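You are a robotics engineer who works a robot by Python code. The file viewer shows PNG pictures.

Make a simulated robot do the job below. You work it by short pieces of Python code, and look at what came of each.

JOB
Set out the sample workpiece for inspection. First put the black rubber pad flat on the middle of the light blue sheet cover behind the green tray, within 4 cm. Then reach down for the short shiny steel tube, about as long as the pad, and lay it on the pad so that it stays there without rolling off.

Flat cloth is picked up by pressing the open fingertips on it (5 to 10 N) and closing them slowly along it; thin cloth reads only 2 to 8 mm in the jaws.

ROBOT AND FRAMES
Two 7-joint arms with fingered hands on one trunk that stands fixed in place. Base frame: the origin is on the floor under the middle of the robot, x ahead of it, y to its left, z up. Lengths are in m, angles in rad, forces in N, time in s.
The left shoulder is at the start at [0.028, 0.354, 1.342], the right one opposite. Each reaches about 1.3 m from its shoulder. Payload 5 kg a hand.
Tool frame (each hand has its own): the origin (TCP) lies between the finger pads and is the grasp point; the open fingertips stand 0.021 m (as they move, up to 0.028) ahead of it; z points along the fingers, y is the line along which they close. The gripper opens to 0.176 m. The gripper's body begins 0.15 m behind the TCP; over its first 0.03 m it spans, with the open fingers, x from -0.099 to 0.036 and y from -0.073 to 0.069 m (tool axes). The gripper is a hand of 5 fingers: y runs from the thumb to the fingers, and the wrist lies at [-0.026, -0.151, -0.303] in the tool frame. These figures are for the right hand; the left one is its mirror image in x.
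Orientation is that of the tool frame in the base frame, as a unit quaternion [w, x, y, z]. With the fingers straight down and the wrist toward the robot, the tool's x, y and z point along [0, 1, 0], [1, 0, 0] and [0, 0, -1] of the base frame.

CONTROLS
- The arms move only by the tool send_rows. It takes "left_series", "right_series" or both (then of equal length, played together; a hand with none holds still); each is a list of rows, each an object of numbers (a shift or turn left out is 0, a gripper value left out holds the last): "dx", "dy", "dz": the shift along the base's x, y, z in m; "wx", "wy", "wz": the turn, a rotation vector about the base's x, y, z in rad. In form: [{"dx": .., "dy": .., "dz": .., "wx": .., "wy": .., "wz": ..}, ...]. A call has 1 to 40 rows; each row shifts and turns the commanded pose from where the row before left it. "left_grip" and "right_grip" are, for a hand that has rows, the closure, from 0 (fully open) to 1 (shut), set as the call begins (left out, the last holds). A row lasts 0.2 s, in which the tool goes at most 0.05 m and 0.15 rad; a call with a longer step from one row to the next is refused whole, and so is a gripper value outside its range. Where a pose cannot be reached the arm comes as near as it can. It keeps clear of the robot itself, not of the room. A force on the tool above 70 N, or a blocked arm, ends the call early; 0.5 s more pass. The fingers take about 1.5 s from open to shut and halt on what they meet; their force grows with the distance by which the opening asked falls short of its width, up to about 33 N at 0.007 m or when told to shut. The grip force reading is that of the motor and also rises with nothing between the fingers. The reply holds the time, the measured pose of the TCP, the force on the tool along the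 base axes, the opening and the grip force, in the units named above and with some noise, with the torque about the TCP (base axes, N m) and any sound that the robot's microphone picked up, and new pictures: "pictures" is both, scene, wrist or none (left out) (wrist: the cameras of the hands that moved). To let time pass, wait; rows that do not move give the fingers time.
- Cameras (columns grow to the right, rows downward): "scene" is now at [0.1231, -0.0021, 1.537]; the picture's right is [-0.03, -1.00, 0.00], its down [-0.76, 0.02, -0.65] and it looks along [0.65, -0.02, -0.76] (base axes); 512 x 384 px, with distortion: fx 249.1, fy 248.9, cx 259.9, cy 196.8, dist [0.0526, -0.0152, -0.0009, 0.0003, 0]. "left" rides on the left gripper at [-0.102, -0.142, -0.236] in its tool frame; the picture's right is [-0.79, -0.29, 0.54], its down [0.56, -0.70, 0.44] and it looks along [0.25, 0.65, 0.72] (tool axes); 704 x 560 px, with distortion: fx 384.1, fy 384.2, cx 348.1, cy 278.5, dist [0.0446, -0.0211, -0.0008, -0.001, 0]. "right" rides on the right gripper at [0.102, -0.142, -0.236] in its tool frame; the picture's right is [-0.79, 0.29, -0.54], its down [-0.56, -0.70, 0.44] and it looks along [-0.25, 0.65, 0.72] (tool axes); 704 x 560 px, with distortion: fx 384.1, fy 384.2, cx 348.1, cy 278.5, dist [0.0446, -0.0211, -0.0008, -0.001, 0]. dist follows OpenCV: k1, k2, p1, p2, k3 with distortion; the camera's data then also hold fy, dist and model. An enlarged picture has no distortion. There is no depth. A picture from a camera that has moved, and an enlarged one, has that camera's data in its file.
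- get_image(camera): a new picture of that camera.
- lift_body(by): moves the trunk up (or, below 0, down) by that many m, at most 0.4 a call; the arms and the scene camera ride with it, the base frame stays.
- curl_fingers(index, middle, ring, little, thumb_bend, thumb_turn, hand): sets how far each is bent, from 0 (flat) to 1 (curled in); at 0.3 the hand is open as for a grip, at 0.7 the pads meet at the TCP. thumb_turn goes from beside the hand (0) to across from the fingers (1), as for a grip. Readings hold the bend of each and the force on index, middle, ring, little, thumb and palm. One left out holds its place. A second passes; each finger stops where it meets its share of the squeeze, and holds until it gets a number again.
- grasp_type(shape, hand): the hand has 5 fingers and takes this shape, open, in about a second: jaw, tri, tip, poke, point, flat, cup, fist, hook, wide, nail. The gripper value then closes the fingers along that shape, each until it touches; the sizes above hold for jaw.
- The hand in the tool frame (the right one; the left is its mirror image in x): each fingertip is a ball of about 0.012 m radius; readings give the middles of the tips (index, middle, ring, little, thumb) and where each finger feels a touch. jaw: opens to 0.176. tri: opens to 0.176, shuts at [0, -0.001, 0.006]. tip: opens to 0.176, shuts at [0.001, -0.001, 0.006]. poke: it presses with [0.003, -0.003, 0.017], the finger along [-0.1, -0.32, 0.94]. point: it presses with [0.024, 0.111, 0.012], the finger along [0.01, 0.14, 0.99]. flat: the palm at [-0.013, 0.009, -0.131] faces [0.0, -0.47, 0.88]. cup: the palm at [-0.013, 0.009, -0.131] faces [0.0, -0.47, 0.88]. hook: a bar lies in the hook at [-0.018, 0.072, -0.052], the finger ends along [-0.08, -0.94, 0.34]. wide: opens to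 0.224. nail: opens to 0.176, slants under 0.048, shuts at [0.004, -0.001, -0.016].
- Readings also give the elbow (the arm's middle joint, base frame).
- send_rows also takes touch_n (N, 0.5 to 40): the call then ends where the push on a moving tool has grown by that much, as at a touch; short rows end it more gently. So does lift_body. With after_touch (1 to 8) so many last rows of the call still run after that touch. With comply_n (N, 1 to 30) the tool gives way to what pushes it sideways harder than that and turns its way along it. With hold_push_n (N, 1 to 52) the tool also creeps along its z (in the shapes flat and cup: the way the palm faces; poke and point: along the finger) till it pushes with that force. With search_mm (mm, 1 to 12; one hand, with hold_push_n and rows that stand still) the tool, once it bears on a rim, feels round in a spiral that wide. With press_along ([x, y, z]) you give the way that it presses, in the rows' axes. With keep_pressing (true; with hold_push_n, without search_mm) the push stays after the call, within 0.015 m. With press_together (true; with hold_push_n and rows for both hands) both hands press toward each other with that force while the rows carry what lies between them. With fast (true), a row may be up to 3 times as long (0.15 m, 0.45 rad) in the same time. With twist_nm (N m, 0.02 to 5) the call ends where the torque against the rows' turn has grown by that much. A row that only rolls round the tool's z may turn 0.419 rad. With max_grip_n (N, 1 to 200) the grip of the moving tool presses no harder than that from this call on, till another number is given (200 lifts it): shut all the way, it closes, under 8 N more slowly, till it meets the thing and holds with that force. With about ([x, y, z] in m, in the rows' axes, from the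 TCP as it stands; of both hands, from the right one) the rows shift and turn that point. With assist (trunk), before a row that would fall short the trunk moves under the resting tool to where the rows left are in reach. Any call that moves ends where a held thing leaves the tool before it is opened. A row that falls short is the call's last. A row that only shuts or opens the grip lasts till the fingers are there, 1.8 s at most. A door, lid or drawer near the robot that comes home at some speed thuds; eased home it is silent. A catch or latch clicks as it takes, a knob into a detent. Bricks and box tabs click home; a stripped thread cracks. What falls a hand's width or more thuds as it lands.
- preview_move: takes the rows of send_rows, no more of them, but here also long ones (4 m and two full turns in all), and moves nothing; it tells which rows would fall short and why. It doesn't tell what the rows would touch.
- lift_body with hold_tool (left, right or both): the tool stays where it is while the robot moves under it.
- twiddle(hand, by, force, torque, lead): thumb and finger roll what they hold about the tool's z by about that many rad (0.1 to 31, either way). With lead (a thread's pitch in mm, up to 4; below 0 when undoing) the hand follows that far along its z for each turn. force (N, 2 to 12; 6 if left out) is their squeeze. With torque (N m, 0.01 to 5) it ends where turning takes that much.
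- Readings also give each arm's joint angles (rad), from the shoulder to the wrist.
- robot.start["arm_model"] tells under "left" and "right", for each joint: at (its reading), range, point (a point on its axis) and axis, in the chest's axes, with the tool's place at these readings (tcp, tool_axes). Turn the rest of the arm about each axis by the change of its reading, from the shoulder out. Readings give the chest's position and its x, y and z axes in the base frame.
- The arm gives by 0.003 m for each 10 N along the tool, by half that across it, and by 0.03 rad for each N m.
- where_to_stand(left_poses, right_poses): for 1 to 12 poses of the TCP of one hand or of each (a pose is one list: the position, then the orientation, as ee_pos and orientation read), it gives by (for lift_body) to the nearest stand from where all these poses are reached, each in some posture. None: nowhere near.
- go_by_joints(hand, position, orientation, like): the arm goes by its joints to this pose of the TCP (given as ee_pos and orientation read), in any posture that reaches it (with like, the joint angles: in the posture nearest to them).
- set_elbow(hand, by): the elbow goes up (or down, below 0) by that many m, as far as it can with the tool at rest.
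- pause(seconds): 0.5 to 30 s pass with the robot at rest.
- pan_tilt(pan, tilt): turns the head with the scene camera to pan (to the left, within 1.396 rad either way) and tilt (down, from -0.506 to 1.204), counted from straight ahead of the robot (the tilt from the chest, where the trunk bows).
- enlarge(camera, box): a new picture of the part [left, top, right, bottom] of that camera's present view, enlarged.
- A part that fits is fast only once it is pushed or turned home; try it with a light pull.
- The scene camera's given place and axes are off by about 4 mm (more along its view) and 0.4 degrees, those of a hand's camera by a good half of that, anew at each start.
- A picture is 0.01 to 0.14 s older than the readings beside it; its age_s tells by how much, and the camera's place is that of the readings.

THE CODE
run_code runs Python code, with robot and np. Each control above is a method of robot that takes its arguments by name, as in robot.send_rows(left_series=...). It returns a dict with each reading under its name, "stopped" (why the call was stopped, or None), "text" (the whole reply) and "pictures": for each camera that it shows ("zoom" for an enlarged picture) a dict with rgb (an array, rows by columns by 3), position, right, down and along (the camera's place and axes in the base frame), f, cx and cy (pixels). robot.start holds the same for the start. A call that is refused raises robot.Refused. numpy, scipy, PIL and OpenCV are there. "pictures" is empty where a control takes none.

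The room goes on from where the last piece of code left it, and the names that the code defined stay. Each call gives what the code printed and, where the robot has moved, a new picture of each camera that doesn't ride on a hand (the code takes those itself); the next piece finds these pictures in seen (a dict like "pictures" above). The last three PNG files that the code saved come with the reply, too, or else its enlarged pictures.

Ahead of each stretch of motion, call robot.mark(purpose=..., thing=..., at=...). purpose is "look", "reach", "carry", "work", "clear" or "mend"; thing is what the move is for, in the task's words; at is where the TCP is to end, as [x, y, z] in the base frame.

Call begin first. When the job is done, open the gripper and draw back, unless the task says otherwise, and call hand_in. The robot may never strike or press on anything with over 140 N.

Request:
begin()

```text
The code runs in /workdir/runs/start0.
time_s: 0.0
left_ee_pos: [0.7247, 0.3212, 1.1597]
left_orientation: [0.0, 0.707, 0.707, 0.001]
left_ft_force: [-1.1, 0.2, -0.2]
left_ft_torque: [-0.02, -0.01, 0.01]
left_opening: 0.1755
left_finger_force: 0.0
left_shape: jaw
left_bend: [0.3, 0.3, 0.3, 0.3, 0.3, 0.97]
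left_finger forces: [0.1, 0.0, 0.0, 0.0, 0.0, 0.1]
left_fingertips: [[-0.0106, 0.0995, 0.0059], [0.0192, 0.0995, 0.0067], [0.0477, 0.1008, 0.0001], [0.0756, 0.0978, -0.031], [0.0007, -0.1002, 0.0047]]
left_joint angles: [0.99, 0.565, -0.449, 2.103, 0.717, -2.035, 0.716]
left_elbow: [0.3975, 0.6064, 1.1225]
right_ee_pos: [0.8716, -0.2822, 1.1218]
right_orientation: [0.001, 0.707, 0.707, -0.001]
right_ft_force: [-1.1, -0.2, -0.4]
right_ft_torque: [0.01, -0.02, -0.04]
right_opening: 0.1758
right_finger_force: 0.0
right_shape: jaw
right_bend: [0.3, 0.3, 0.3, 0.3, 0.3, 0.97]
right_finger forces: [0.0, 0.0, 0.1, 0.0, 0.0, 0.1]
right_fingertips: [[0.0114, 0.0993, 0.0056], [-0.0193, 0.1, 0.0067], [-0.0473, 0.1006, -0.0004], [-0.0754, 0.0985, -0.0326], [-0.0001, -0.1011, 0.0043]]
right_joint angles: [1.185, 0.559, -0.77, 1.724, 0.735, -1.703, 0.733]
right_elbow: [0.4376, -0.5948, 1.1873]
trunk travel left (down, up): [-0.5, 0.301]
chest position: [0.0268, 0.0003, 1.3421]
chest axes: [[0.999, -0.0003, -0.0442], [0.0003, 1.0, 0.0], [0.0442, 0.0, 0.999]]
head pan, tilt: [-0.028, 0.853]
at 0 s; pictures: scene
```

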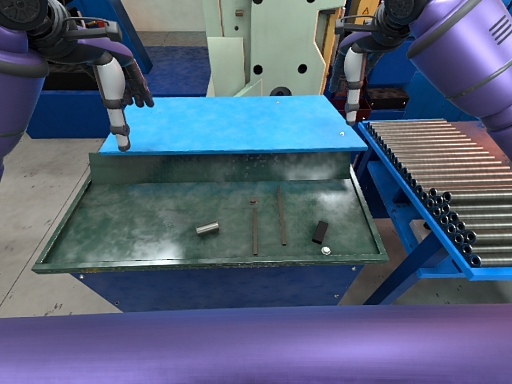

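```python
from PIL import Image
import cv2
print(robot.start.keys())
s=robot.start['pictures']['scene']
print({k:v for k,v in s.items() if k!='rgb'})
def save(p,name):
    Image.fromarray(p['rgb']).save(name)
r=robot.enlarge(camera='scene',box=[180,170,360,280]); z1=r['pictures']['zoom']; save(z1,'z1.png'); print({k:v for k,v in z1.items() if k!='rgb'}, z1['rgb'].shape)
r=robot.get_image(camera='left'); L0=r['pictures']['left']; save(L0,'L0.png')
r=robot.get_image(camera='right'); R0=r['pictures']['right']; save(R0,'R0.png')
print(robot.start['arm_model'])
```

```text
dict_keys(['stopped', 'text', 'time_s', 'left_ee_pos', 'left_orientation', 'left_ft_force', 'left_ft_torque', 'left_opening', 'left_finger_force', 'left_shape', 'left_bend', 'left_finger forces', 'left_fingertips', 'left_joint angles', 'left_elbow', 'right_ee_pos', 'right_orientation', 'right_ft_force', 'right_ft_torque', 'right_opening', 'right_finger_force', 'right_shape', 'right_bend', 'right_finger forces', 'right_fingertips', 'right_joint angles', 'right_elbow', 'trunk travel left (down, up)', 'chest position', 'chest axes', 'head pan, tilt', 'pictures', 'arm_model'])
{'position': array([ 0.1231, -0.0021,  1.537 ]), 'right': array([-2.740e-02, -9.996e-01,  4.000e-04]), 'down': array([-0.7626,  0.0206, -0.6465]), 'along': array([ 0.6463, -0.018 , -0.7629]), 'f': 249.1, 'cx': 259.9, 'cy': 196.8, 'fy': 248.9, 'dist': array([ 0.0526, -0.0152, -0.0009,  0.0003,  0.    ]), 'model': 'radial', 'age_s': 0.029}
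{'position': array([ 0.1231, -0.0021,  1.537 ]), 'right': array([-2.740e-02, -9.996e-01,  4.000e-04]), 'down': array([-0.7626,  0.0206, -0.6465]), 'along': array([ 0.6463, -0.018 , -0.7629]), 'f': 713.6, 'cx': 227.6, 'cy': 111.6, 'age_s': 0.029} (384, 512, 3)
{'left': {'at': [0.9889, 0.56531, -0.44838, 2.1033, 0.71803, -2.03575, 0.71541], 'range': [[-1.15192, 2.96706], [-0.40143, 2.56563], [-2.56563, 2.56563], [0.03491, 2.51327], [-2.86234, 2.86234], [-2.00713, 2.00713], [-3.00197, 3.00197]], 'point': [[0.0005, 0.2683, -0.0001], [0.0005, 0.3541, -0.0001], [0.1072, 0.4343, -0.068], [0.381, 0.608, -0.2033], [0.4493, 0.5315, -0.0911], [0.5196, 0.3475, 0.1526], [0.5552, 0.3476, 0.1106]], 'axis': [[0.0, -1.0, 0.0], [0.5374, 0.0, 0.8433], [-0.7121, -0.5357, 0.4538], [0.1741, -0.761, -0.625], [-0.2243, 0.5873, -0.7776], [-0.4997, -0.7544, -0.4256], [-0.6473, -0.0013, 0.7623]], 'slides': [False, False, False, False, False, False, False], 'tcp': [0.6877, 0.3217, -0.1408], 'tool_axes': [[-0.0004, 1.0, 0.0014], [0.9983, 0.0003, 0.0582], [0.0582, 0.0014, -0.9983]]}, 'right': {'at': [1.18455, 0.55868, -0.76882, 1.72473, 0.73548, -1.70344, 0.73286], 'range': [[-1.15192, 2.96706], [-0.40143, 2.56563], [-2.56563, 2.56563], [0.03491, 2.51327], [-2.86234, 2.86234], [-2.00713, 2.00713], [-3.00197, 3.00197]], 'point': [[0.0005, -0.2684, -0.0001], [0.0005, -0.3542, -0.0001], [0.1188, -0.4336, -0.0462], [0.4171, -0.5971, -0.1341], [0.5194, -0.5152, -0.0573], [0.6686, -0.3072, 0.1234], [0.7042, -0.3072, 0.0815]], 'axis': [[0.0, -1.0, 0.0], [-0.3632, 0.0, -0.9317], [0.7901, -0.5301, -0.308], [-0.1025, -0.6095, 0.7862], [0.4762, 0.6638, 0.5767], [0.51, -0.7428, 0.4338], [0.6471, -0.001, -0.7624]], 'slides': [False, False, False, False, False, False, False], 'tcp': [0.8367, -0.2813, -0.17], 'tool_axes':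 [[0.0, 1.0, -0.0013], [0.9983, 0.0, 0.058], [0.058, -0.0013, -0.9983]]}}
at 0 s; pictures: z1.png, L0.png, R0.png
```

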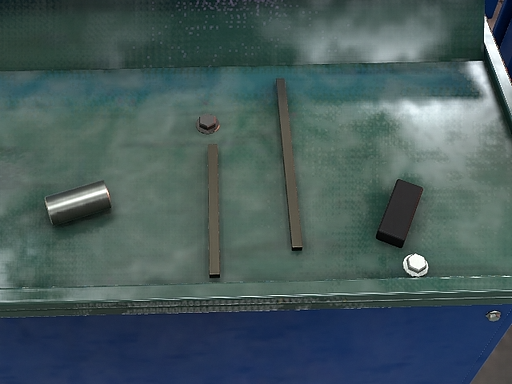

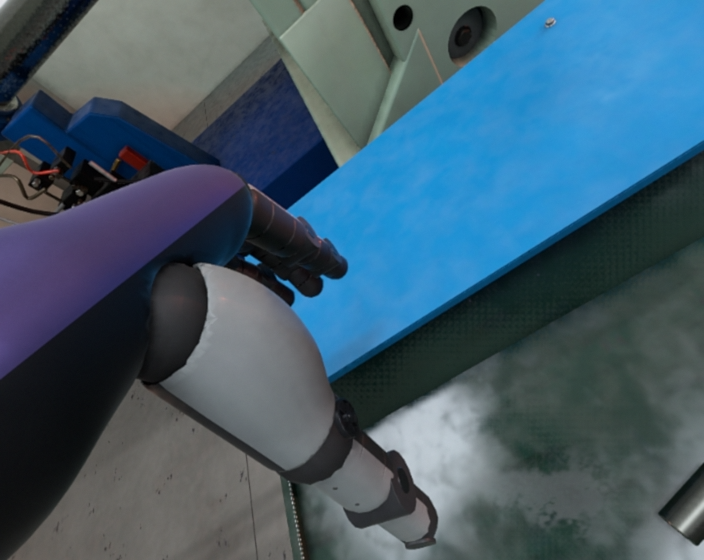

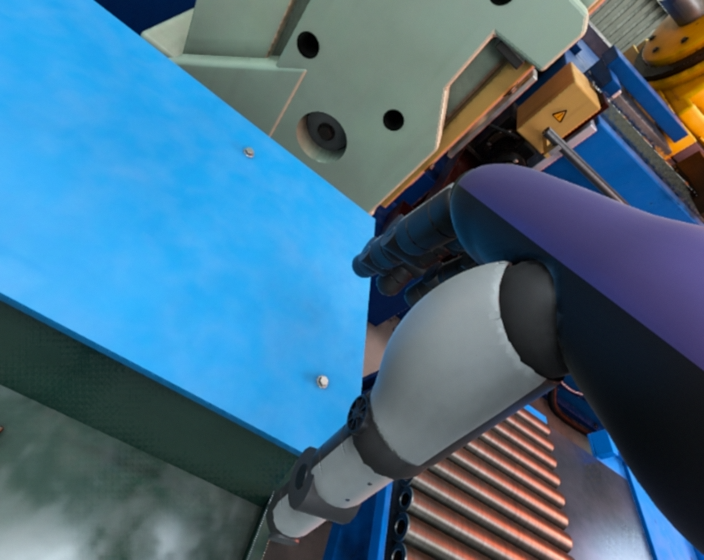

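```python
def ray(p,u,v):
    if 'dist' in p:
        K=np.array([[p['f'],0,p['cx']],[0,p.get('fy',p['f']),p['cy']],[0,0,1]])
        x,y=cv2.undistortPoints(np.array([[[u,v]]],float),K,np.array(p['dist']))[0,0]
    else:
        x=(u-p['cx'])/p['f']; y=(v-p['cy'])/p['f']
    d=np.array(p['along'])+x*np.array(p['right'])+y*np.array(p['down'])
    return np.array(p['position']),d/np.linalg.norm(d)
def onz(p,u,v,z):
    o,d=ray(p,u,v); return o+d*(z-o[2])/d[2]
def tri(*rs):
    A=np.zeros((3,3));b=np.zeros(3)
    for o,d in rs:
        M=np.eye(3)-np.outer(d,d);A+=M;b+=M@o
    x=np.linalg.solve(A,b)
    return x,[float(np.linalg.norm(np.cross(x-o,d))) for o,d in rs]
def proj(p,X):
    d=np.array(X)-p['position']
    c=np.array([d@p['right'],d@p['down'],d@p['along']])
    K=np.array([[p['f'],0,p['cx']],[0,p.get('fy',p['f']),p['cy']],[0,0,1]])
    return cv2.projectPoints(c[None],np.zeros(3),np.zeros(3),K,np.array(p.get('dist',np.zeros(5)),float))[0][0,0]
def zoom(cam,box,name):
    r=robot.enlarge(camera=cam,box=box); z=r['pictures']['zoom']; save(z,name); return z
z2=zoom('scene',[240,80,380,185],'z2.png')
z3=zoom('scene',[80,80,220,185],'z3.png')
z4=zoom('scene',[290,205,362,259],'z4.png')
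np.set_printoptions(precision=4,suppress=True)
print(tri(ray(s,278,102),ray(L0,550,22),ray(R0,249,152)))
print(tri(ray(s,342,133),ray(R0,322,381)))
```

```text
(array([ 1.1886, -0.1094,  0.9494]), [0.006215047710654138, 0.0010987245837167404, 0.005434935379508468])
(array([ 0.9388, -0.3444,  0.9492]), [0.0008862924024263894, 0.0008862924024262589])
at 0 s; pictures: z2.png, z3.png, z4.png
```

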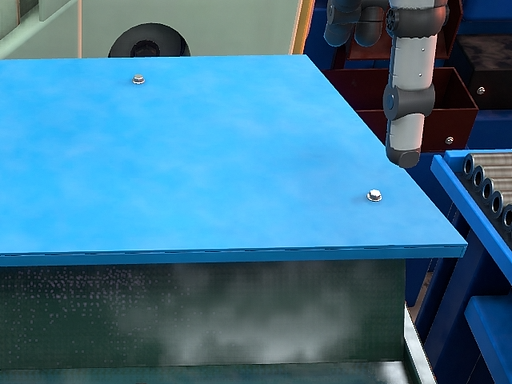

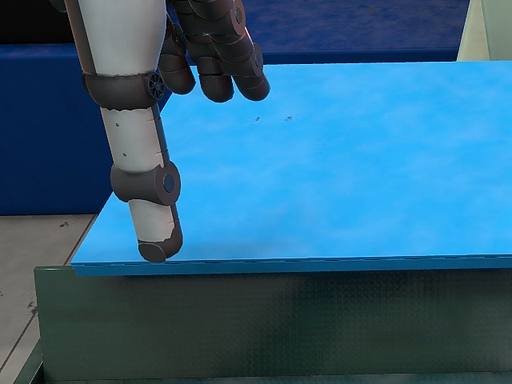

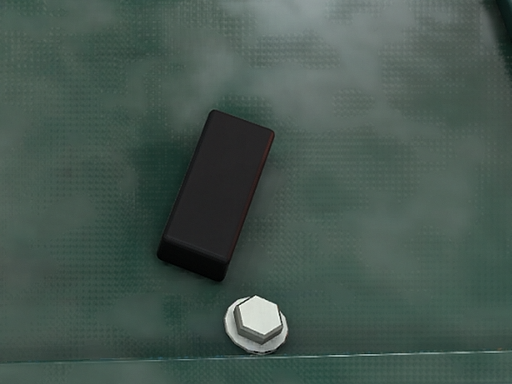

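```python
print(tri(ray(z2,138,78),ray(L0,550,22),ray(R0,249,152)))
print(tri(ray(z2,374,195),ray(R0,322,381)))
for zc in (0.94,0.945):
    print('z',zc)
    print('FR',onz(z2,467,243,zc),'BR',onz(z2,307,54,zc),'FL',onz(z3,71,264,zc),'back edge L',onz(z3,270,64,zc),onz(z3,500,60,zc),'left edge',onz(z3,165,102,zc),onz(z3,100,212,zc))
    print('R0: BR',onz(R0,375,217,zc),'back',onz(R0,140,34,zc),'front',onz(R0,0,293,zc),onz(R0,300,452,zc),'right',onz(R0,363,375,zc))
    print('L0: back',onz(L0,290,208,zc),onz(L0,545,0,zc),'front',onz(L0,330,377,zc),onz(L0,703,142,zc),'left',onz(L0,297,308,zc),onz(L0,325,368,zc))
z5=zoom('scene',[176,205,240,253],'z5.png')
z6=zoom('left',[604,440,704,560],'z6.png')
z7=zoom('right',[0,380,120,480],'z7.png')
print(z6['rgb'].shape,z7['rgb'].shape)
```

```text
(array([ 1.1879, -0.1085,  0.9505]), [0.004861665949758622, 0.0007357538836782415, 0.00450722447603596])
(array([ 0.9408, -0.3461,  0.9452]), [0.0009492295487876729, 0.0009492295487875562])
z 0.94
FR [ 0.8642 -0.4258  0.94  ] BR [ 1.2529 -0.336   0.94  ] FL [0.8569 0.5601 0.94  ] back edge L [1.2471 0.4566 0.94  ] [1.2494 0.1643 0.94  ] left edge [1.1594 0.5618 0.94  ] [0.9418 0.5618 0.94  ]
R0: BR [ 1.2689 -0.3309  0.94  ] back [1.2668 0.1137 0.94  ] front [ 0.8577 -0.0336  0.94  ] [ 0.8581 -0.3526  0.94  ] right [ 0.9821 -0.3997  0.94  ]
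L0: back [1.2614 0.44   0.94  ] [ 1.2612 -0.1466  0.94  ] front [0.8586 0.4634 0.94  ] [ 0.8575 -0.0652  0.94  ] left [1.0108 0.4872 0.94  ] [0.8763 0.4672 0.94  ]
z 0.945
FR [ 0.858  -0.4223  0.945 ] BR [ 1.2434 -0.3332  0.945 ] FL [0.8507 0.5554 0.945 ] back edge L [1.2377 0.4527 0.945 ] [1.24  0.163 0.945] left edge [1.1507 0.557  0.945 ] [0.9349 0.5571 0.945 ]
R0: BR [ 1.2625 -0.3291  0.945 ] back [1.2604 0.1102 0.945 ] front [ 0.8562 -0.0354  0.945 ] [ 0.8565 -0.3505  0.945 ] right [ 0.9791 -0.3971  0.945 ]
L0: back [1.2539 0.4376 0.945 ] [ 1.2537 -0.1426  0.945 ] front [0.8556 0.4607 0.945 ] [ 0.8545 -0.062   0.945 ] left [1.0061 0.4843 0.945 ] [0.8731 0.4645 0.945 ]
(563, 704, 3) (563, 704, 3)
at 0 s; pictures: z5.png, z6.png, z7.png
```

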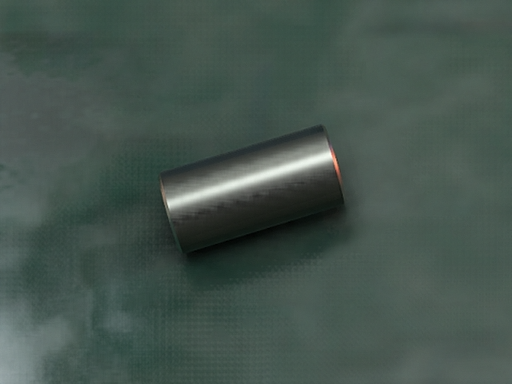

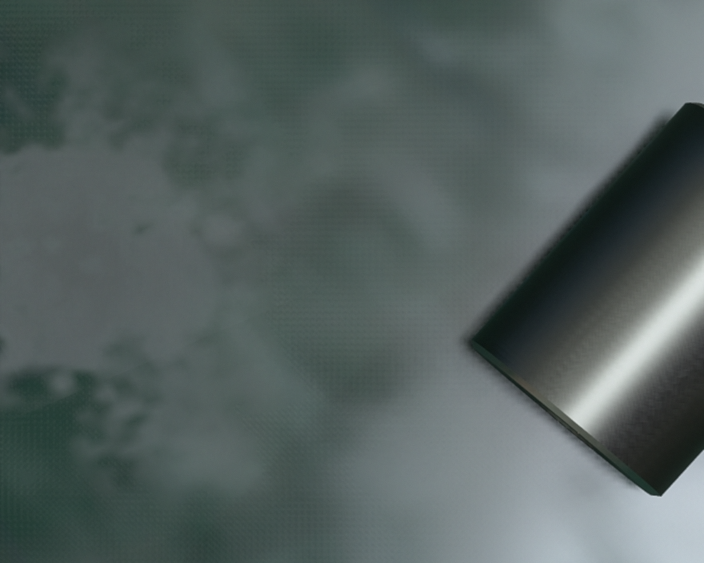

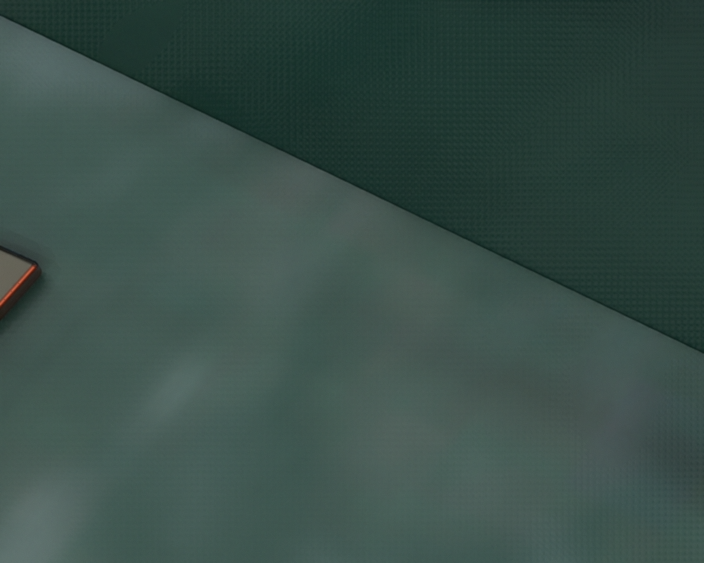

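```python
te,_=tri(ray(z6,565,419),ray(z5,172,214));print(te,_)
print('rod corner',tri(ray(z7,38,264),ray(z1,284,79)))
for zt in (0.72,0.74,0.76,0.78):
    print(zt,'wall foot: scene',onz(z1,0,70,zt),onz(z1,480,60,zt),'R',onz(z7,0,15,zt),onz(z7,703,352,zt),'L',onz(L0,370,427,zt),onz(L0,703,240,zt))
z8=zoom('scene',[20,140,200,290],'z8.png')
z9=zoom('scene',[300,130,480,290],'z9.png')
```

```text
[0.5696 0.194  0.8365] [0.004274899319794373, 0.004274899319794295]
rod corner (array([ 0.781 , -0.0942,  0.828 ]), [0.002922282057805645, 0.002922282057805622])
0.72 wall foot: scene [0.911  0.3354 0.72  ] [ 0.9124 -0.4278  0.72  ] R [ 0.8307 -0.0329  0.72  ] [ 0.8312 -0.198   0.72  ] L [0.853  0.5297 0.72  ] [ 0.8499 -0.0819  0.72  ]
0.74 wall foot: scene [0.8917 0.3271 0.74  ] [ 0.8931 -0.4173  0.74  ] R [ 0.8276 -0.0375  0.74  ] [ 0.828  -0.1975  0.74  ] L [0.8449 0.5204 0.74  ] [ 0.842 -0.073  0.74 ]
0.76 wall foot: scene [0.8724 0.3189 0.76  ] [ 0.8738 -0.4069  0.76  ] R [ 0.8244 -0.0421  0.76  ] [ 0.8249 -0.1969  0.76  ] L [0.8369 0.5112 0.76  ] [ 0.834 -0.064  0.76 ]
0.78 wall foot: scene [0.8531 0.3106 0.78  ] [ 0.8545 -0.3965  0.78  ] R [ 0.8212 -0.0467  0.78  ] [ 0.8217 -0.1963  0.78  ] L [0.8289 0.502  0.78  ] [ 0.8261 -0.0551  0.78  ]
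at 0 s; pictures: z8.png, z9.png
```

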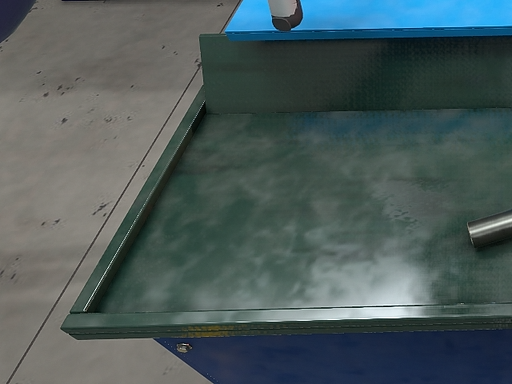

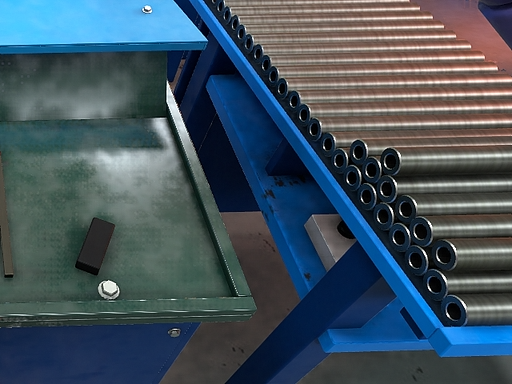

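```python
zt=0.82
b1=onz(z4,156,259,zt);b2=onz(z4,222,283,zt);print('bottom front',b1,b2,np.linalg.norm(b1-b2))
for h in (0.015,0.02,0.025,0.03):
    c=[onz(z4,*p,zt+h) for p in [(210,108),(276,130),(229,262),(161,239)]]
    print(h,np.array(c).round(4).tolist(),np.mean(c,0),np.linalg.norm(c[0]-c[1]),np.linalg.norm(c[1]-c[2]), np.degrees(np.arctan2(*((c[0]+c[1]-c[2]-c[3])[[1,0]]))))
print('bolt',onz(z4,256,325,zt),onz(z4,224,325,zt),onz(z4,288,325,zt))
for zz in (0.838,):
    c=[onz(z5,*p,zz) for p in [(160,175),(186,254),(345,204),(324,124)]]
    print(np.array(c),np.mean(c,0),np.linalg.norm(c[0]-c[1]),np.linalg.norm(c[1]-c[2]),np.degrees(np.arctan2(*((c[0]+c[1]-c[2]-c[3])[[1,0]]))))
print(onz(z6,470,342,0.838),onz(z6,660,496,0.838),onz(z6,688,102,0.838))
for zz in (0.82,0.84,0.85,0.86):
    print(zz,'rim',onz(z9,236,297,zz),onz(z9,256,308,zz),onz(z9,0,303,zz),onz(z8,85,313,zz),onz(z8,62,328,zz))
print('floor corners',onz(z9,165,118,zt),onz(z8,206,113,zt))
for zz in (0.90,0.92,0.93,0.94):print(onz(z8,200,34,zz))
```

```text
bottom front [ 0.5349 -0.1827  0.82  ] [ 0.5217 -0.2107  0.82  ] 0.030965923655320644
0.015 [[0.6077, -0.2181, 0.835], [0.5942, -0.2472, 0.835], [0.5238, -0.2115, 0.835], [0.5365, -0.1829, 0.835]] [ 0.5656 -0.2149  0.835 ] 0.03204055624679188 0.0789289453827944 -26.622201981764057
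0.02 [[0.6043, -0.2166, 0.84], [0.5909, -0.2454, 0.84], [0.521, -0.21, 0.84], [0.5335, -0.1816, 0.84]] [ 0.5624 -0.2134  0.84  ] 0.03181234715671497 0.07836677340713356 -26.622201981763997
0.025 [[0.6008, -0.215, 0.845], [0.5875, -0.2437, 0.845], [0.5181, -0.2085, 0.845], [0.5306, -0.1803, 0.845]] [ 0.5593 -0.2119  0.845 ] 0.031584138066638116 0.07780460143147254 -26.62220198176406
0.03 [[0.5974, -0.2135, 0.85], [0.5841, -0.242, 0.85], [0.5153, -0.207, 0.85], [0.5276, -0.179, 0.85]] [ 0.5561 -0.2104  0.85  ] 0.03135592897656131 0.07724242945581174 -26.622201981763986
bolt [ 0.5002 -0.222   0.82  ] [ 0.5006 -0.2077  0.82  ] [ 0.4998 -0.2363  0.82  ]
[[0.5898 0.1973 0.838 ]
 [0.5514 0.1816 0.838 ]
 [0.5734 0.1192 0.838 ]
 [0.6137 0.1312 0.838 ]] [0.5821 0.1573 0.838 ] 0.04149947064352668 0.06615459313387322 109.7272811523085
[0.5849 0.2042 0.838 ] [0.5518 0.1921 0.838 ] [0.6076 0.1383 0.838 ]
0.82 rim [ 0.4857 -0.387   0.82  ] [ 0.4695 -0.4077  0.82  ] [ 0.4855 -0.077   0.82  ] [0.4853 0.6428 0.82  ] [0.4668 0.66   0.82  ]
0.84 rim [ 0.4756 -0.3763  0.84  ] [ 0.4598 -0.3964  0.84  ] [ 0.4754 -0.0749  0.84  ] [0.4752 0.6249 0.84  ] [0.4572 0.6416 0.84  ]
0.85 rim [ 0.4705 -0.3709  0.85  ] [ 0.455  -0.3907  0.85  ] [ 0.4704 -0.0739  0.85  ] [0.4702 0.6159 0.85  ] [0.4524 0.6323 0.85  ]
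0.86 rim [ 0.4655 -0.3656  0.86  ] [ 0.4502 -0.3851  0.86  ] [ 0.4653 -0.0728  0.86  ] [0.4651 0.6069 0.86  ] [0.4476 0.6231 0.86  ]
floor corners [ 0.8132 -0.3784  0.82  ] [0.8132 0.6295 0.82  ]
[0.9031 0.6342 0.9   ]
[0.8786 0.6143 0.92  ]
[0.8664 0.6043 0.93  ]
[0.8541 0.5943 0.94  ]
at 0 s; pictures: none, as the robot has not moved
```

```python
from scipy.spatial.transform import Rotation as Rot
R_down=np.array([[0,1,0],[1,0,0],[0,0,-1]],float).T
def Ryaw(yaw,pitch=0):
    # pitch>0: fingers lean forward (along tool y)
    return Rot.from_euler('z',yaw,degrees=True)*Rot.from_euler('y',-pitch,degrees=True)*Rot.from_matrix(R_down)
def q(R):
    x,y,z,w=R.as_quat(); return [float(w),float(x),float(y),float(z)]
def Rq(qq): return Rot.from_quat([qq[1],qq[2],qq[3],qq[0]])
def pose(p,R): return [float(a) for a in p]+q(R)
def row(d,w=(0,0,0)): return dict(dx=float(d[0]),dy=float(d[1]),dz=float(d[2]),wx=float(w[0]),wy=float(w[1]),wz=float(w[2]))
st=robot.start
print(robot.where_to_stand(right_poses=[pose([0.562,-0.213,0.843],Ryaw(63.4))])['text'])
for yaw in (0,10,20,35):
    print(yaw,robot.where_to_stand(right_poses=[pose([0.562,-0.213,0.843],Ryaw(63.4)),pose([1.055,0.08,0.963],Ryaw(yaw)),pose([1.055,0.08,1.03],Ryaw(yaw))],left_poses=[pose([0.581,0.162,0.845],Ryaw(19.7)),pose([1.055,0.08,0.985],Ryaw(yaw)),pose([1.055,0.08,1.06],Ryaw(yaw))])['text'])
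p0=np.array(st['right_ee_pos'])
rows=[row(np.array([0.562,-0.213,0.95])-p0,(0,0,np.radians(63.4))),row((0,0,-0.107)),row((0,0,0.18)),row((0.493,0.293,0),(0,0,np.radians(-50))),row((0,0,-0.06))]
print(robot.preview_move(right_series=rows)['text'])
z10=zoom('right',[360,380,620,560],'z10.png')
z11=zoom('scene',[345,100,465,190],'z11.png')
```

```text
by: 0.0
0 by: None
10 by: None
20 by: None
35 by: None
right hand would fall short: row 5 (row 5: the arm is stretched; short by 0.009 m and 0.0 rad; another posture of the arm reaches the last pose; with assist the robot looks for a place from which the rows are in reach)
right fingertips at the last pose, as now bent (base frame): [[1.148, 0.115, 0.958], [1.155, 0.085, 0.957], [1.163, 0.057, 0.964], [1.166, 0.031, 0.997], [0.955, 0.057, 0.96]]
at 0 s; pictures: scene, z10.png, z11.png
```

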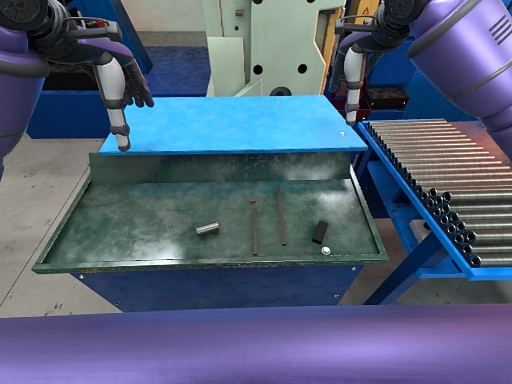

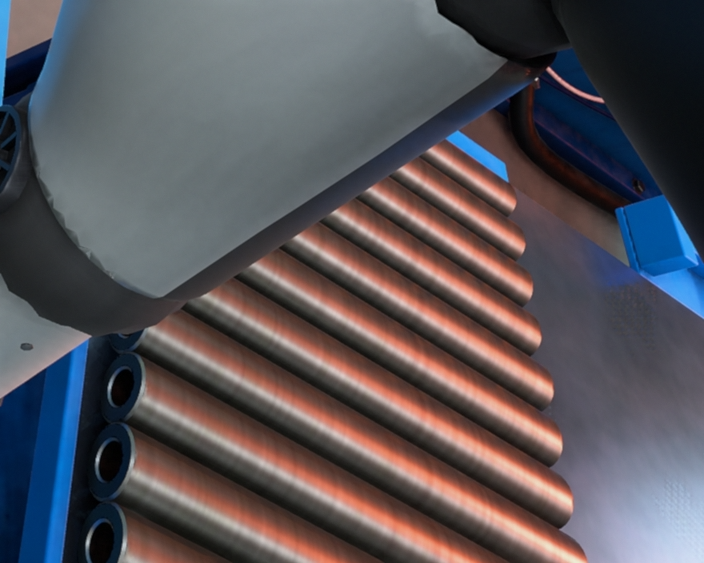

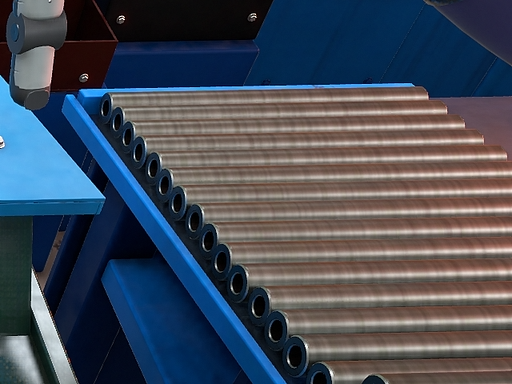

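```python
print('rack',tri(ray(z11,424,93),ray(z10,510,203)))
for zz in (0.75,0.8,0.85,0.9,0.95): print(zz,onz(s,422,192,zz),onz(s,468,236,zz),onz(s,470,278,zz))
def wts(**k):
    return robot.where_to_stand(**k)['text']
for pitch in (0,5,10,15,20):
  for yaw in (0,15,30):
    print(pitch,yaw,'R',wts(right_poses=[pose([1.055,0.08,0.963],Ryaw(yaw,pitch))]),wts(right_poses=[pose([1.055,0.08,1.03],Ryaw(yaw,pitch))]),
      '| L',wts(left_poses=[pose([1.055,0.08,0.985],Ryaw(yaw-15,pitch))]),wts(left_poses=[pose([1.055,0.08,1.06],Ryaw(yaw-15,pitch))]), '| Lpick',wts(left_poses=[pose([0.581,0.162,0.845],Ryaw(19.7,pitch))]))
```

```text
rack (array([ 1.174 , -0.9263,  0.8358]), [0.002445233115173285, 0.002445233115173247])
0.75 [ 0.7972 -0.6903  0.75  ] [ 0.5859 -0.7565  0.75  ] [ 0.434  -0.6762  0.75  ]
0.8 [ 0.7544 -0.6466  0.8   ] [ 0.5565 -0.7085  0.8   ] [ 0.4142 -0.6334  0.8   ]
0.85 [ 0.7115 -0.6028  0.85  ] [ 0.5271 -0.6606  0.85  ] [ 0.3945 -0.5905  0.85  ]
0.9 [ 0.6687 -0.5591  0.9   ] [ 0.4977 -0.6127  0.9   ] [ 0.3747 -0.5477  0.9   ]
0.95 [ 0.6259 -0.5154  0.95  ] [ 0.4683 -0.5647  0.95  ] [ 0.355  -0.5049  0.95  ]
0 0 R by: None by: None | L by: -0.1 by: 0.0 | Lpick by: 0.0
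0 15 R by: None by: None | L by: -0.1 by: 0.0 | Lpick by: 0.0
0 30 R by: None by: None | L by: -0.1 by: None | Lpick by: 0.0
5 0 R by: None by: None | L by: -0.1 by: 0.0 | Lpick by: 0.0
5 15 R by: None by: None | L by: -0.1 by: 0.0 | Lpick by: 0.0
5 30 R by: None by: None | L by: -0.1 by: 0.0 | Lpick by: 0.0
10 0 R by: -0.2 by: -0.1 | L by: -0.1 by: 0.0 | Lpick by: 0.0
10 15 R by: -0.2 by: -0.1 | L by: -0.1 by: 0.0 | Lpick by: 0.0
10 30 R by: -0.2 by: -0.1 | L by: -0.1 by: 0.0 | Lpick by: 0.0
15 0 R by: -0.2 by: -0.1 | L by: -0.2 by: 0.0 | Lpick by: 0.0
15 15 R by: -0.2 by: -0.1 | L by: -0.2 by: 0.0 | Lpick by: 0.0
15 30 R by: -0.2 by: -0.1 | L by: -0.2 by: 0.0 | Lpick by: 0.0
20 0 R by: -0.2 by: -0.1 | L by: -0.2 by: -0.1 | Lpick by: 0.0
20 15 R by: -0.2 by: -0.1 | L by: -0.2 by: -0.1 | Lpick by: 0.0
20 30 R by: -0.3 by: -0.1 | L by: -0.2 by: -0.1 | Lpick by: 0.0
at 0 s; pictures: scene
```

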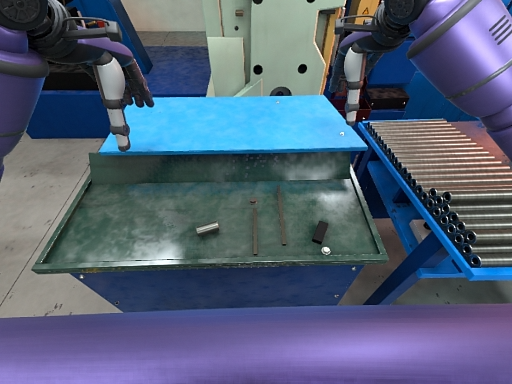

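```python
from scipy.spatial.transform import Slerp
from scipy.interpolate import CubicSpline, PchipInterpolator
last=dict(robot.start)
def upd(r):
    for k,v in r.items():
        if k!='pictures': last[k]=v
    return r
def cur(h): return np.array(last[h+'_ee_pos'],float),Rq(last[h+'_orientation'])
def path(p0,R0_,wps,R1=None,n=None,vmax=0.042,wmax=0.12,rot_span=(0,1),ease=True):
    P=np.array([p0]+list(wps),float)
    d=np.r_[0,np.cumsum(np.linalg.norm(np.diff(P,axis=0),axis=1)+1e-9)]
    f=PchipInterpolator(d/d[-1],P) if len(P)>2 else (lambda t:P[0]+np.outer(np.atleast_1d(t),P[1]-P[0]))
    tt=np.linspace(0,1,400); Q=f(tt); L=np.r_[0,np.cumsum(np.linalg.norm(np.diff(Q,axis=0),axis=1)+1e-12)]
    if R1 is None:R1=R0_
    rv=(R1*R0_.inv()).as_rotvec()
    def make(n):
        k=np.arange(n)+0.5
        ramp=max(1.0,min(3.0,n/3))
        v=np.minimum(1,np.minimum(k,n-k)/ramp+0.1) if ease else np.ones(n)
        u=np.r_[0,np.cumsum(v)]/v.sum()
        X=np.array([np.interp(u*L[-1],L,Q[:,i]) for i in range(3)]).T
        a=np.clip((u-rot_span[0])/(rot_span[1]-rot_span[0]),0,1)
        return np.diff(X,axis=0),np.outer(np.diff(a),rv)
    if n is None:
        for n in range(1,41):
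            D,W=make(n)
            if np.linalg.norm(D,axis=1).max()<=vmax and np.linalg.norm(W,axis=1).max()<=wmax:break
    D,W=make(n)
    return [row(a,b) for a,b in zip(D,W)]
def show(r,h):
    print('stopped',r['stopped'],'t',r['time_s'])
    for k in ('ee_pos','orientation','ft_force','ft_torque','opening','finger_force','finger forces','fingertips','joint angles','elbow'):
        print(' ',k,r.get(h+'_'+k))
    print('  chest',r.get('chest position'))
p0,Rr=cur('right')
for pitch in (3,5,7):
  for yaw in (5,13):
    Rg=Ryaw(63.4,pitch); Rp=Ryaw(yaw,pitch)
    rows=[row(np.array([0.562,-0.213,0.95])-p0,(Rg*Rr.inv()).as_rotvec()),row((0,0,-0.107)),row((0,0,0.18)),row((0.498,0.295,0),(Rp*Rg.inv()).as_rotvec()),row((0,0,-0.065))]
    print(pitch,yaw,robot.preview_move(right_series=rows)['text'].split('\n')[0])
p0,Rl=cur('left')
for pitch in (0,3):
  for yaw in (5,13):
    Rg=Ryaw(19.7,pitch); Rp=Ryaw(yaw,pitch)
    rows=[row(np.array([0.581,0.162,0.95])-p0,(Rg*Rl.inv()).as_rotvec()),row((0,0,-0.107)),row((0,0,0.2)),row((0.479,-0.08,0),(Rp*Rg.inv()).as_rotvec()),row((0,0,-0.065))]
    print('L',pitch,yaw,robot.preview_move(left_series=rows)['text'].split('\n')[0])
```

```text
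3 5 every row is in reach
3 13 every row is in reach
5 5 every row is in reach
5 13 every row is in reach
7 5 every row is in reach
7 13 every row is in reach
L 0 5 every row is in reach
L 0 13 every row is in reach
L 3 5 every row is in reach
L 3 13 every row is in reach
at 0 s; pictures: scene
```

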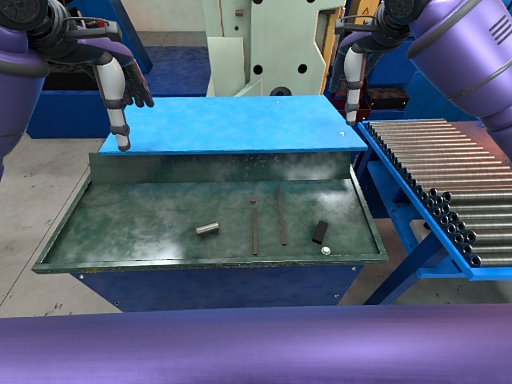

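```python
Rg=Ryaw(63.4,5)
robot.mark(purpose='reach',thing='black rubber pad',at=[0.562,-0.213,0.845])
r=upd(robot.grasp_type(shape='tri',hand='right')); show(r,'right')
p0,Rr=cur('right')
rows=path(p0,Rr,[[0.62,-0.226,1.0],[0.562,-0.213,0.925]],Rg)
print(len(rows))
r=upd(robot.send_rows(right_series=rows,right_grip=0.6,pictures='both')); show(r,'right')
R1=r['pictures']['right']; save(R1,'R1.png')
```

```text
stopped None t 0.9
  ee_pos [0.8711, -0.2806, 1.123]
  orientation [0.001, 0.707, 0.707, -0.002]
  ft_force [-0.7, 0.3, 0.3]
  ft_torque [-0.04, -0.04, -0.03]
  opening 0.1743
  finger_force 0.1
  finger forces [0.0, 0.0, 0.0, 0.0, 0.1, 0.0]
  fingertips [[0.0148, 0.0987, 0.0059], [-0.015, 0.0997, 0.0066], [-0.0446, -0.0126, -0.0939], [-0.0645, -0.0165, -0.0979], [-0.0001, -0.1011, 0.0043]]
  joint angles [1.185, 0.559, -0.77, 1.726, 0.735, -1.707, 0.735]
  elbow [0.4394, -0.5952, 1.1906]
  chest [0.0265, 0.0003, 1.3421]
12
stopped None t 3.8
  ee_pos [0.5605, -0.212, 0.9244]
  orientation [0.01, 0.229, 0.972, 0.044]
  ft_force [0.4, -0.2, -0.2]
  ft_torque [0.02, 0.02, -0.01]
  opening 0.0703
  finger_force 0.1
  finger forces [0.0, 0.1, 0.1, 0.0, 0.0, 0.1]
  fingertips [[0.0159, 0.0474, 0.0069], [-0.0151, 0.0469, 0.0072], [-0.0428, -0.0124, -0.0975], [-0.063, -0.0141, -0.1069], [0.0008, -0.0492, 0.0048]]
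  joint angles [0.614, 0.935, -0.709, 2.257, 1.21, -1.136, -0.108]
  elbow [0.2244, -0.7453, 1.0942]
  chest [0.0266, -0.0001, 1.3432]
at 4 s; pictures: scene, R1.png
```

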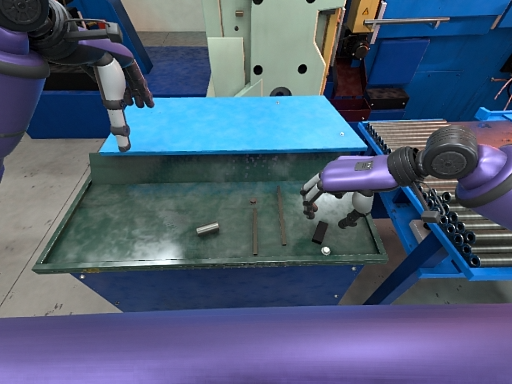

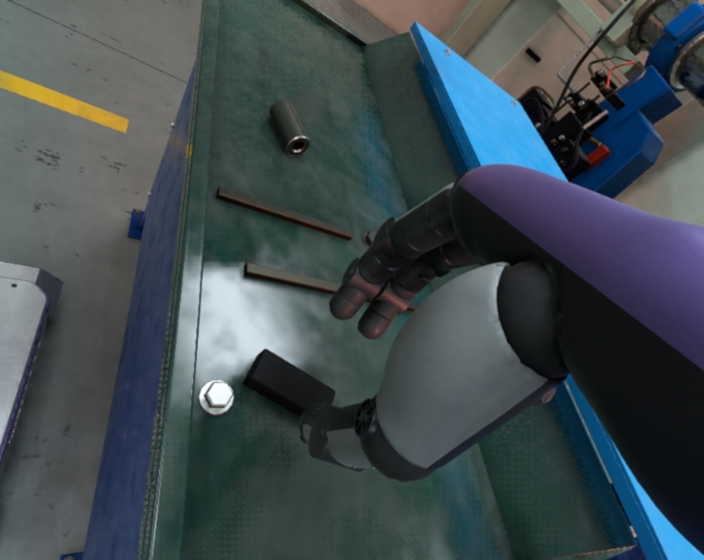

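```python
y1=zoom('right',[190,320,350,448],'y1.png')
y2=zoom('right',[240,88,340,168],'y2.png')
y3=zoom('right',[380,0,620,200],'y3.png')
```

```text
at 4 s; pictures: y1.png, y2.png, y3.png
```

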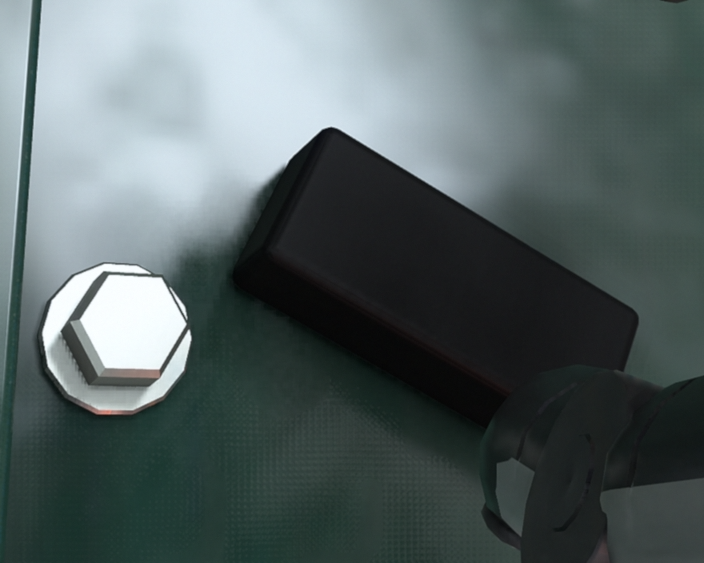

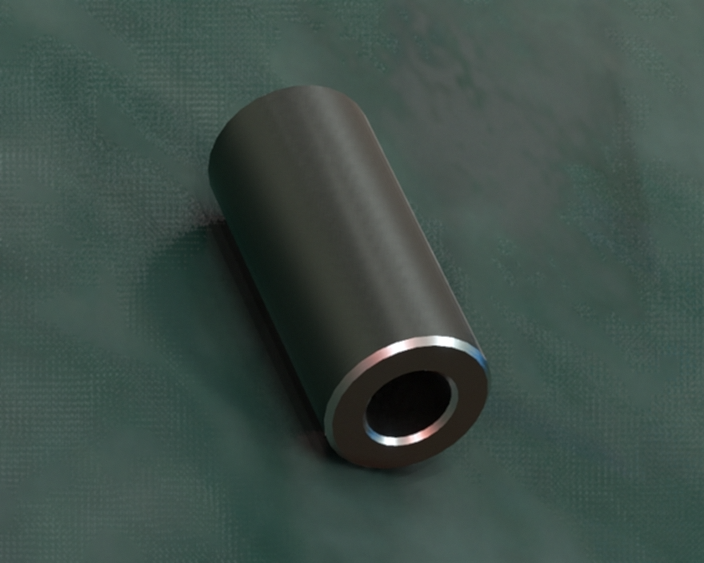

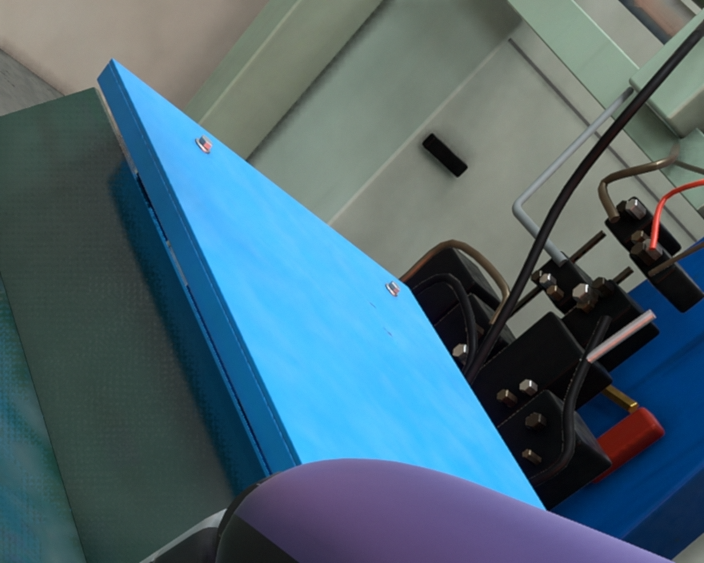

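```python
print('bolt top',tri(ray(y1,129,322),ray(z4,259,315)))
A=tri(ray(y1,329,125),ray(z4,161,239));B=tri(ray(y1,641,313),ray(z4,210,108));C=tri(ray(y1,268,252),ray(z4,229,262));D=tri(ray(y1,231,277),ray(z4,222,283))
for a in (A,B,C,D):print(a)
for zz in (0.836,0.84,0.844):
    a,b,c=[onz(y1,*p,zz) for p in [(329,125),(641,313),(268,252)]]
    print(zz,(b+c)/2,np.linalg.norm(a-b),np.linalg.norm(a-c),np.degrees(np.arctan2(*(b-a)[[1,0]])))
print('tube right end',tri(ray(y2,408,402),ray(z5,334,164)))
print('cover FL',tri(ray(y3,112,58),ray(z3,71,264)))
for zz in (0.93,0.94,0.95):print(zz,onz(y3,112,58,zz),onz(y3,409,289,zz),onz(y3,545,508,zz),onz(y3,300,462,zz))
```

```text
bolt top (array([ 0.4958, -0.2161,  0.8446]), [0.0035529201525728036, 0.003552920152572679])
(array([ 0.5305, -0.178 ,  0.8534]), [0.004244445517864383, 0.00424444551786445])
(array([ 0.5983, -0.2126,  0.8555]), [0.003949132296419155, 0.003949132296419103])
(array([ 0.5172, -0.2053,  0.8547]), [0.004096074507414532, 0.0040960745074142876])
(array([ 0.5162, -0.2049,  0.8387]), [0.00438277723109428, 0.0043827772310941395])
0.836 [ 0.5731 -0.2009  0.836 ] 0.08226139508432301 0.03165318364526816 -26.48266129310606
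0.84 [ 0.5709 -0.2024  0.84  ] 0.08120540798439589 0.031246852661375096 -26.48266129310607
0.844 [ 0.5686 -0.2038  0.844 ] 0.08014942088446879 0.030840521677482084 -26.482661293106062
tube right end (array([0.5871, 0.1227, 0.8549]), [0.0042602722981749065, 0.004260272298174714])
cover FL (array([0.8391, 0.5423, 0.9611]), [0.005381891634311877, 0.005381891634311672])
0.93 [0.9273 0.7032 0.93  ] [1.376  0.7002 0.93  ] [1.3765 0.3614 0.93  ] [0.9242 0.1853 0.93  ]
0.94 [0.903  0.6565 0.94  ] [1.3311 0.6536 0.94  ] [1.3315 0.3303 0.94  ] [0.9    0.1623 0.94  ]
0.95 [0.8787 0.6098 0.95  ] [1.2861 0.607  0.95  ] [1.2866 0.2993 0.95  ] [0.8759 0.1394 0.95  ]
at 4 s; pictures: none, as the robot has not moved
```

```python
def crop(p,box,name,k=4):
    im=Image.fromarray(p['rgb']).crop(box); im=im.resize((im.width*k,im.height*k),Image.BICUBIC); im.save(name)
y4=zoom('right',[200,170,420,346],'y4.png')
z12=zoom('scene',[230,0,350,110],'z12.png')
z13=zoom('left',[370,0,590,176],'z13.png')
```

```text
at 4 s; pictures: y4.png, z12.png, z13.png
```

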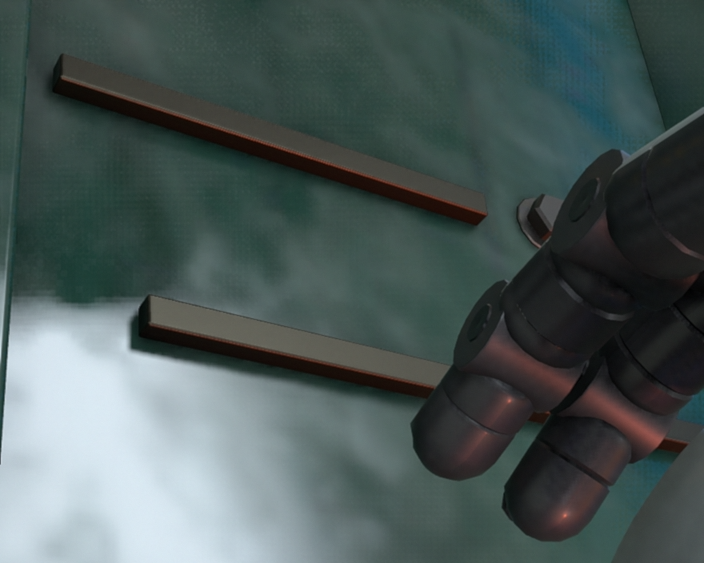

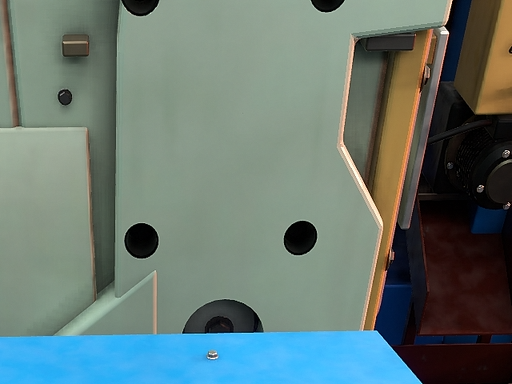

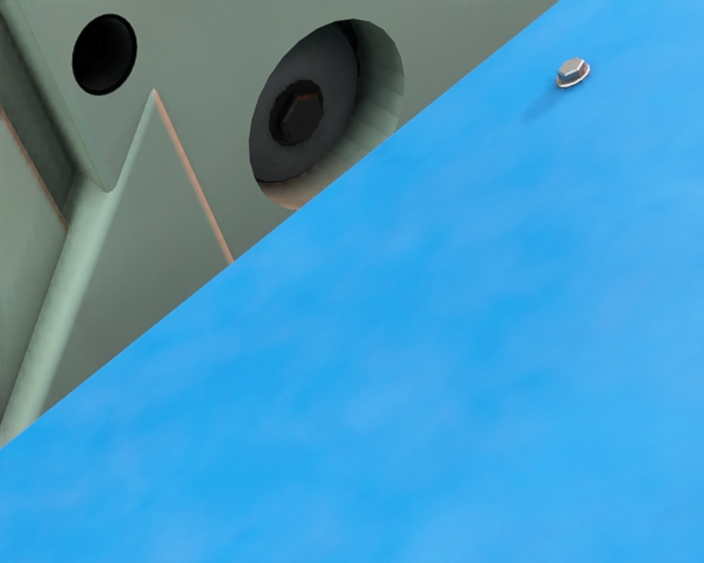

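```python
crop(R0,(220,20,420,230),'c1.png',4)
z14=zoom('scene',[230,180,330,260],'z14.png')
z15=zoom('scene',[290,160,390,240],'z15.png')
print(z14['position'],z14['along'],z1['position'],z1['along'])
```

```text
[ 0.1224 -0.0021  1.5385] [ 0.6466 -0.018  -0.7627] [ 0.1231 -0.0021  1.537 ] [ 0.6463 -0.018  -0.7629]
at 4 s; pictures: c1.png, z14.png, z15.png
```

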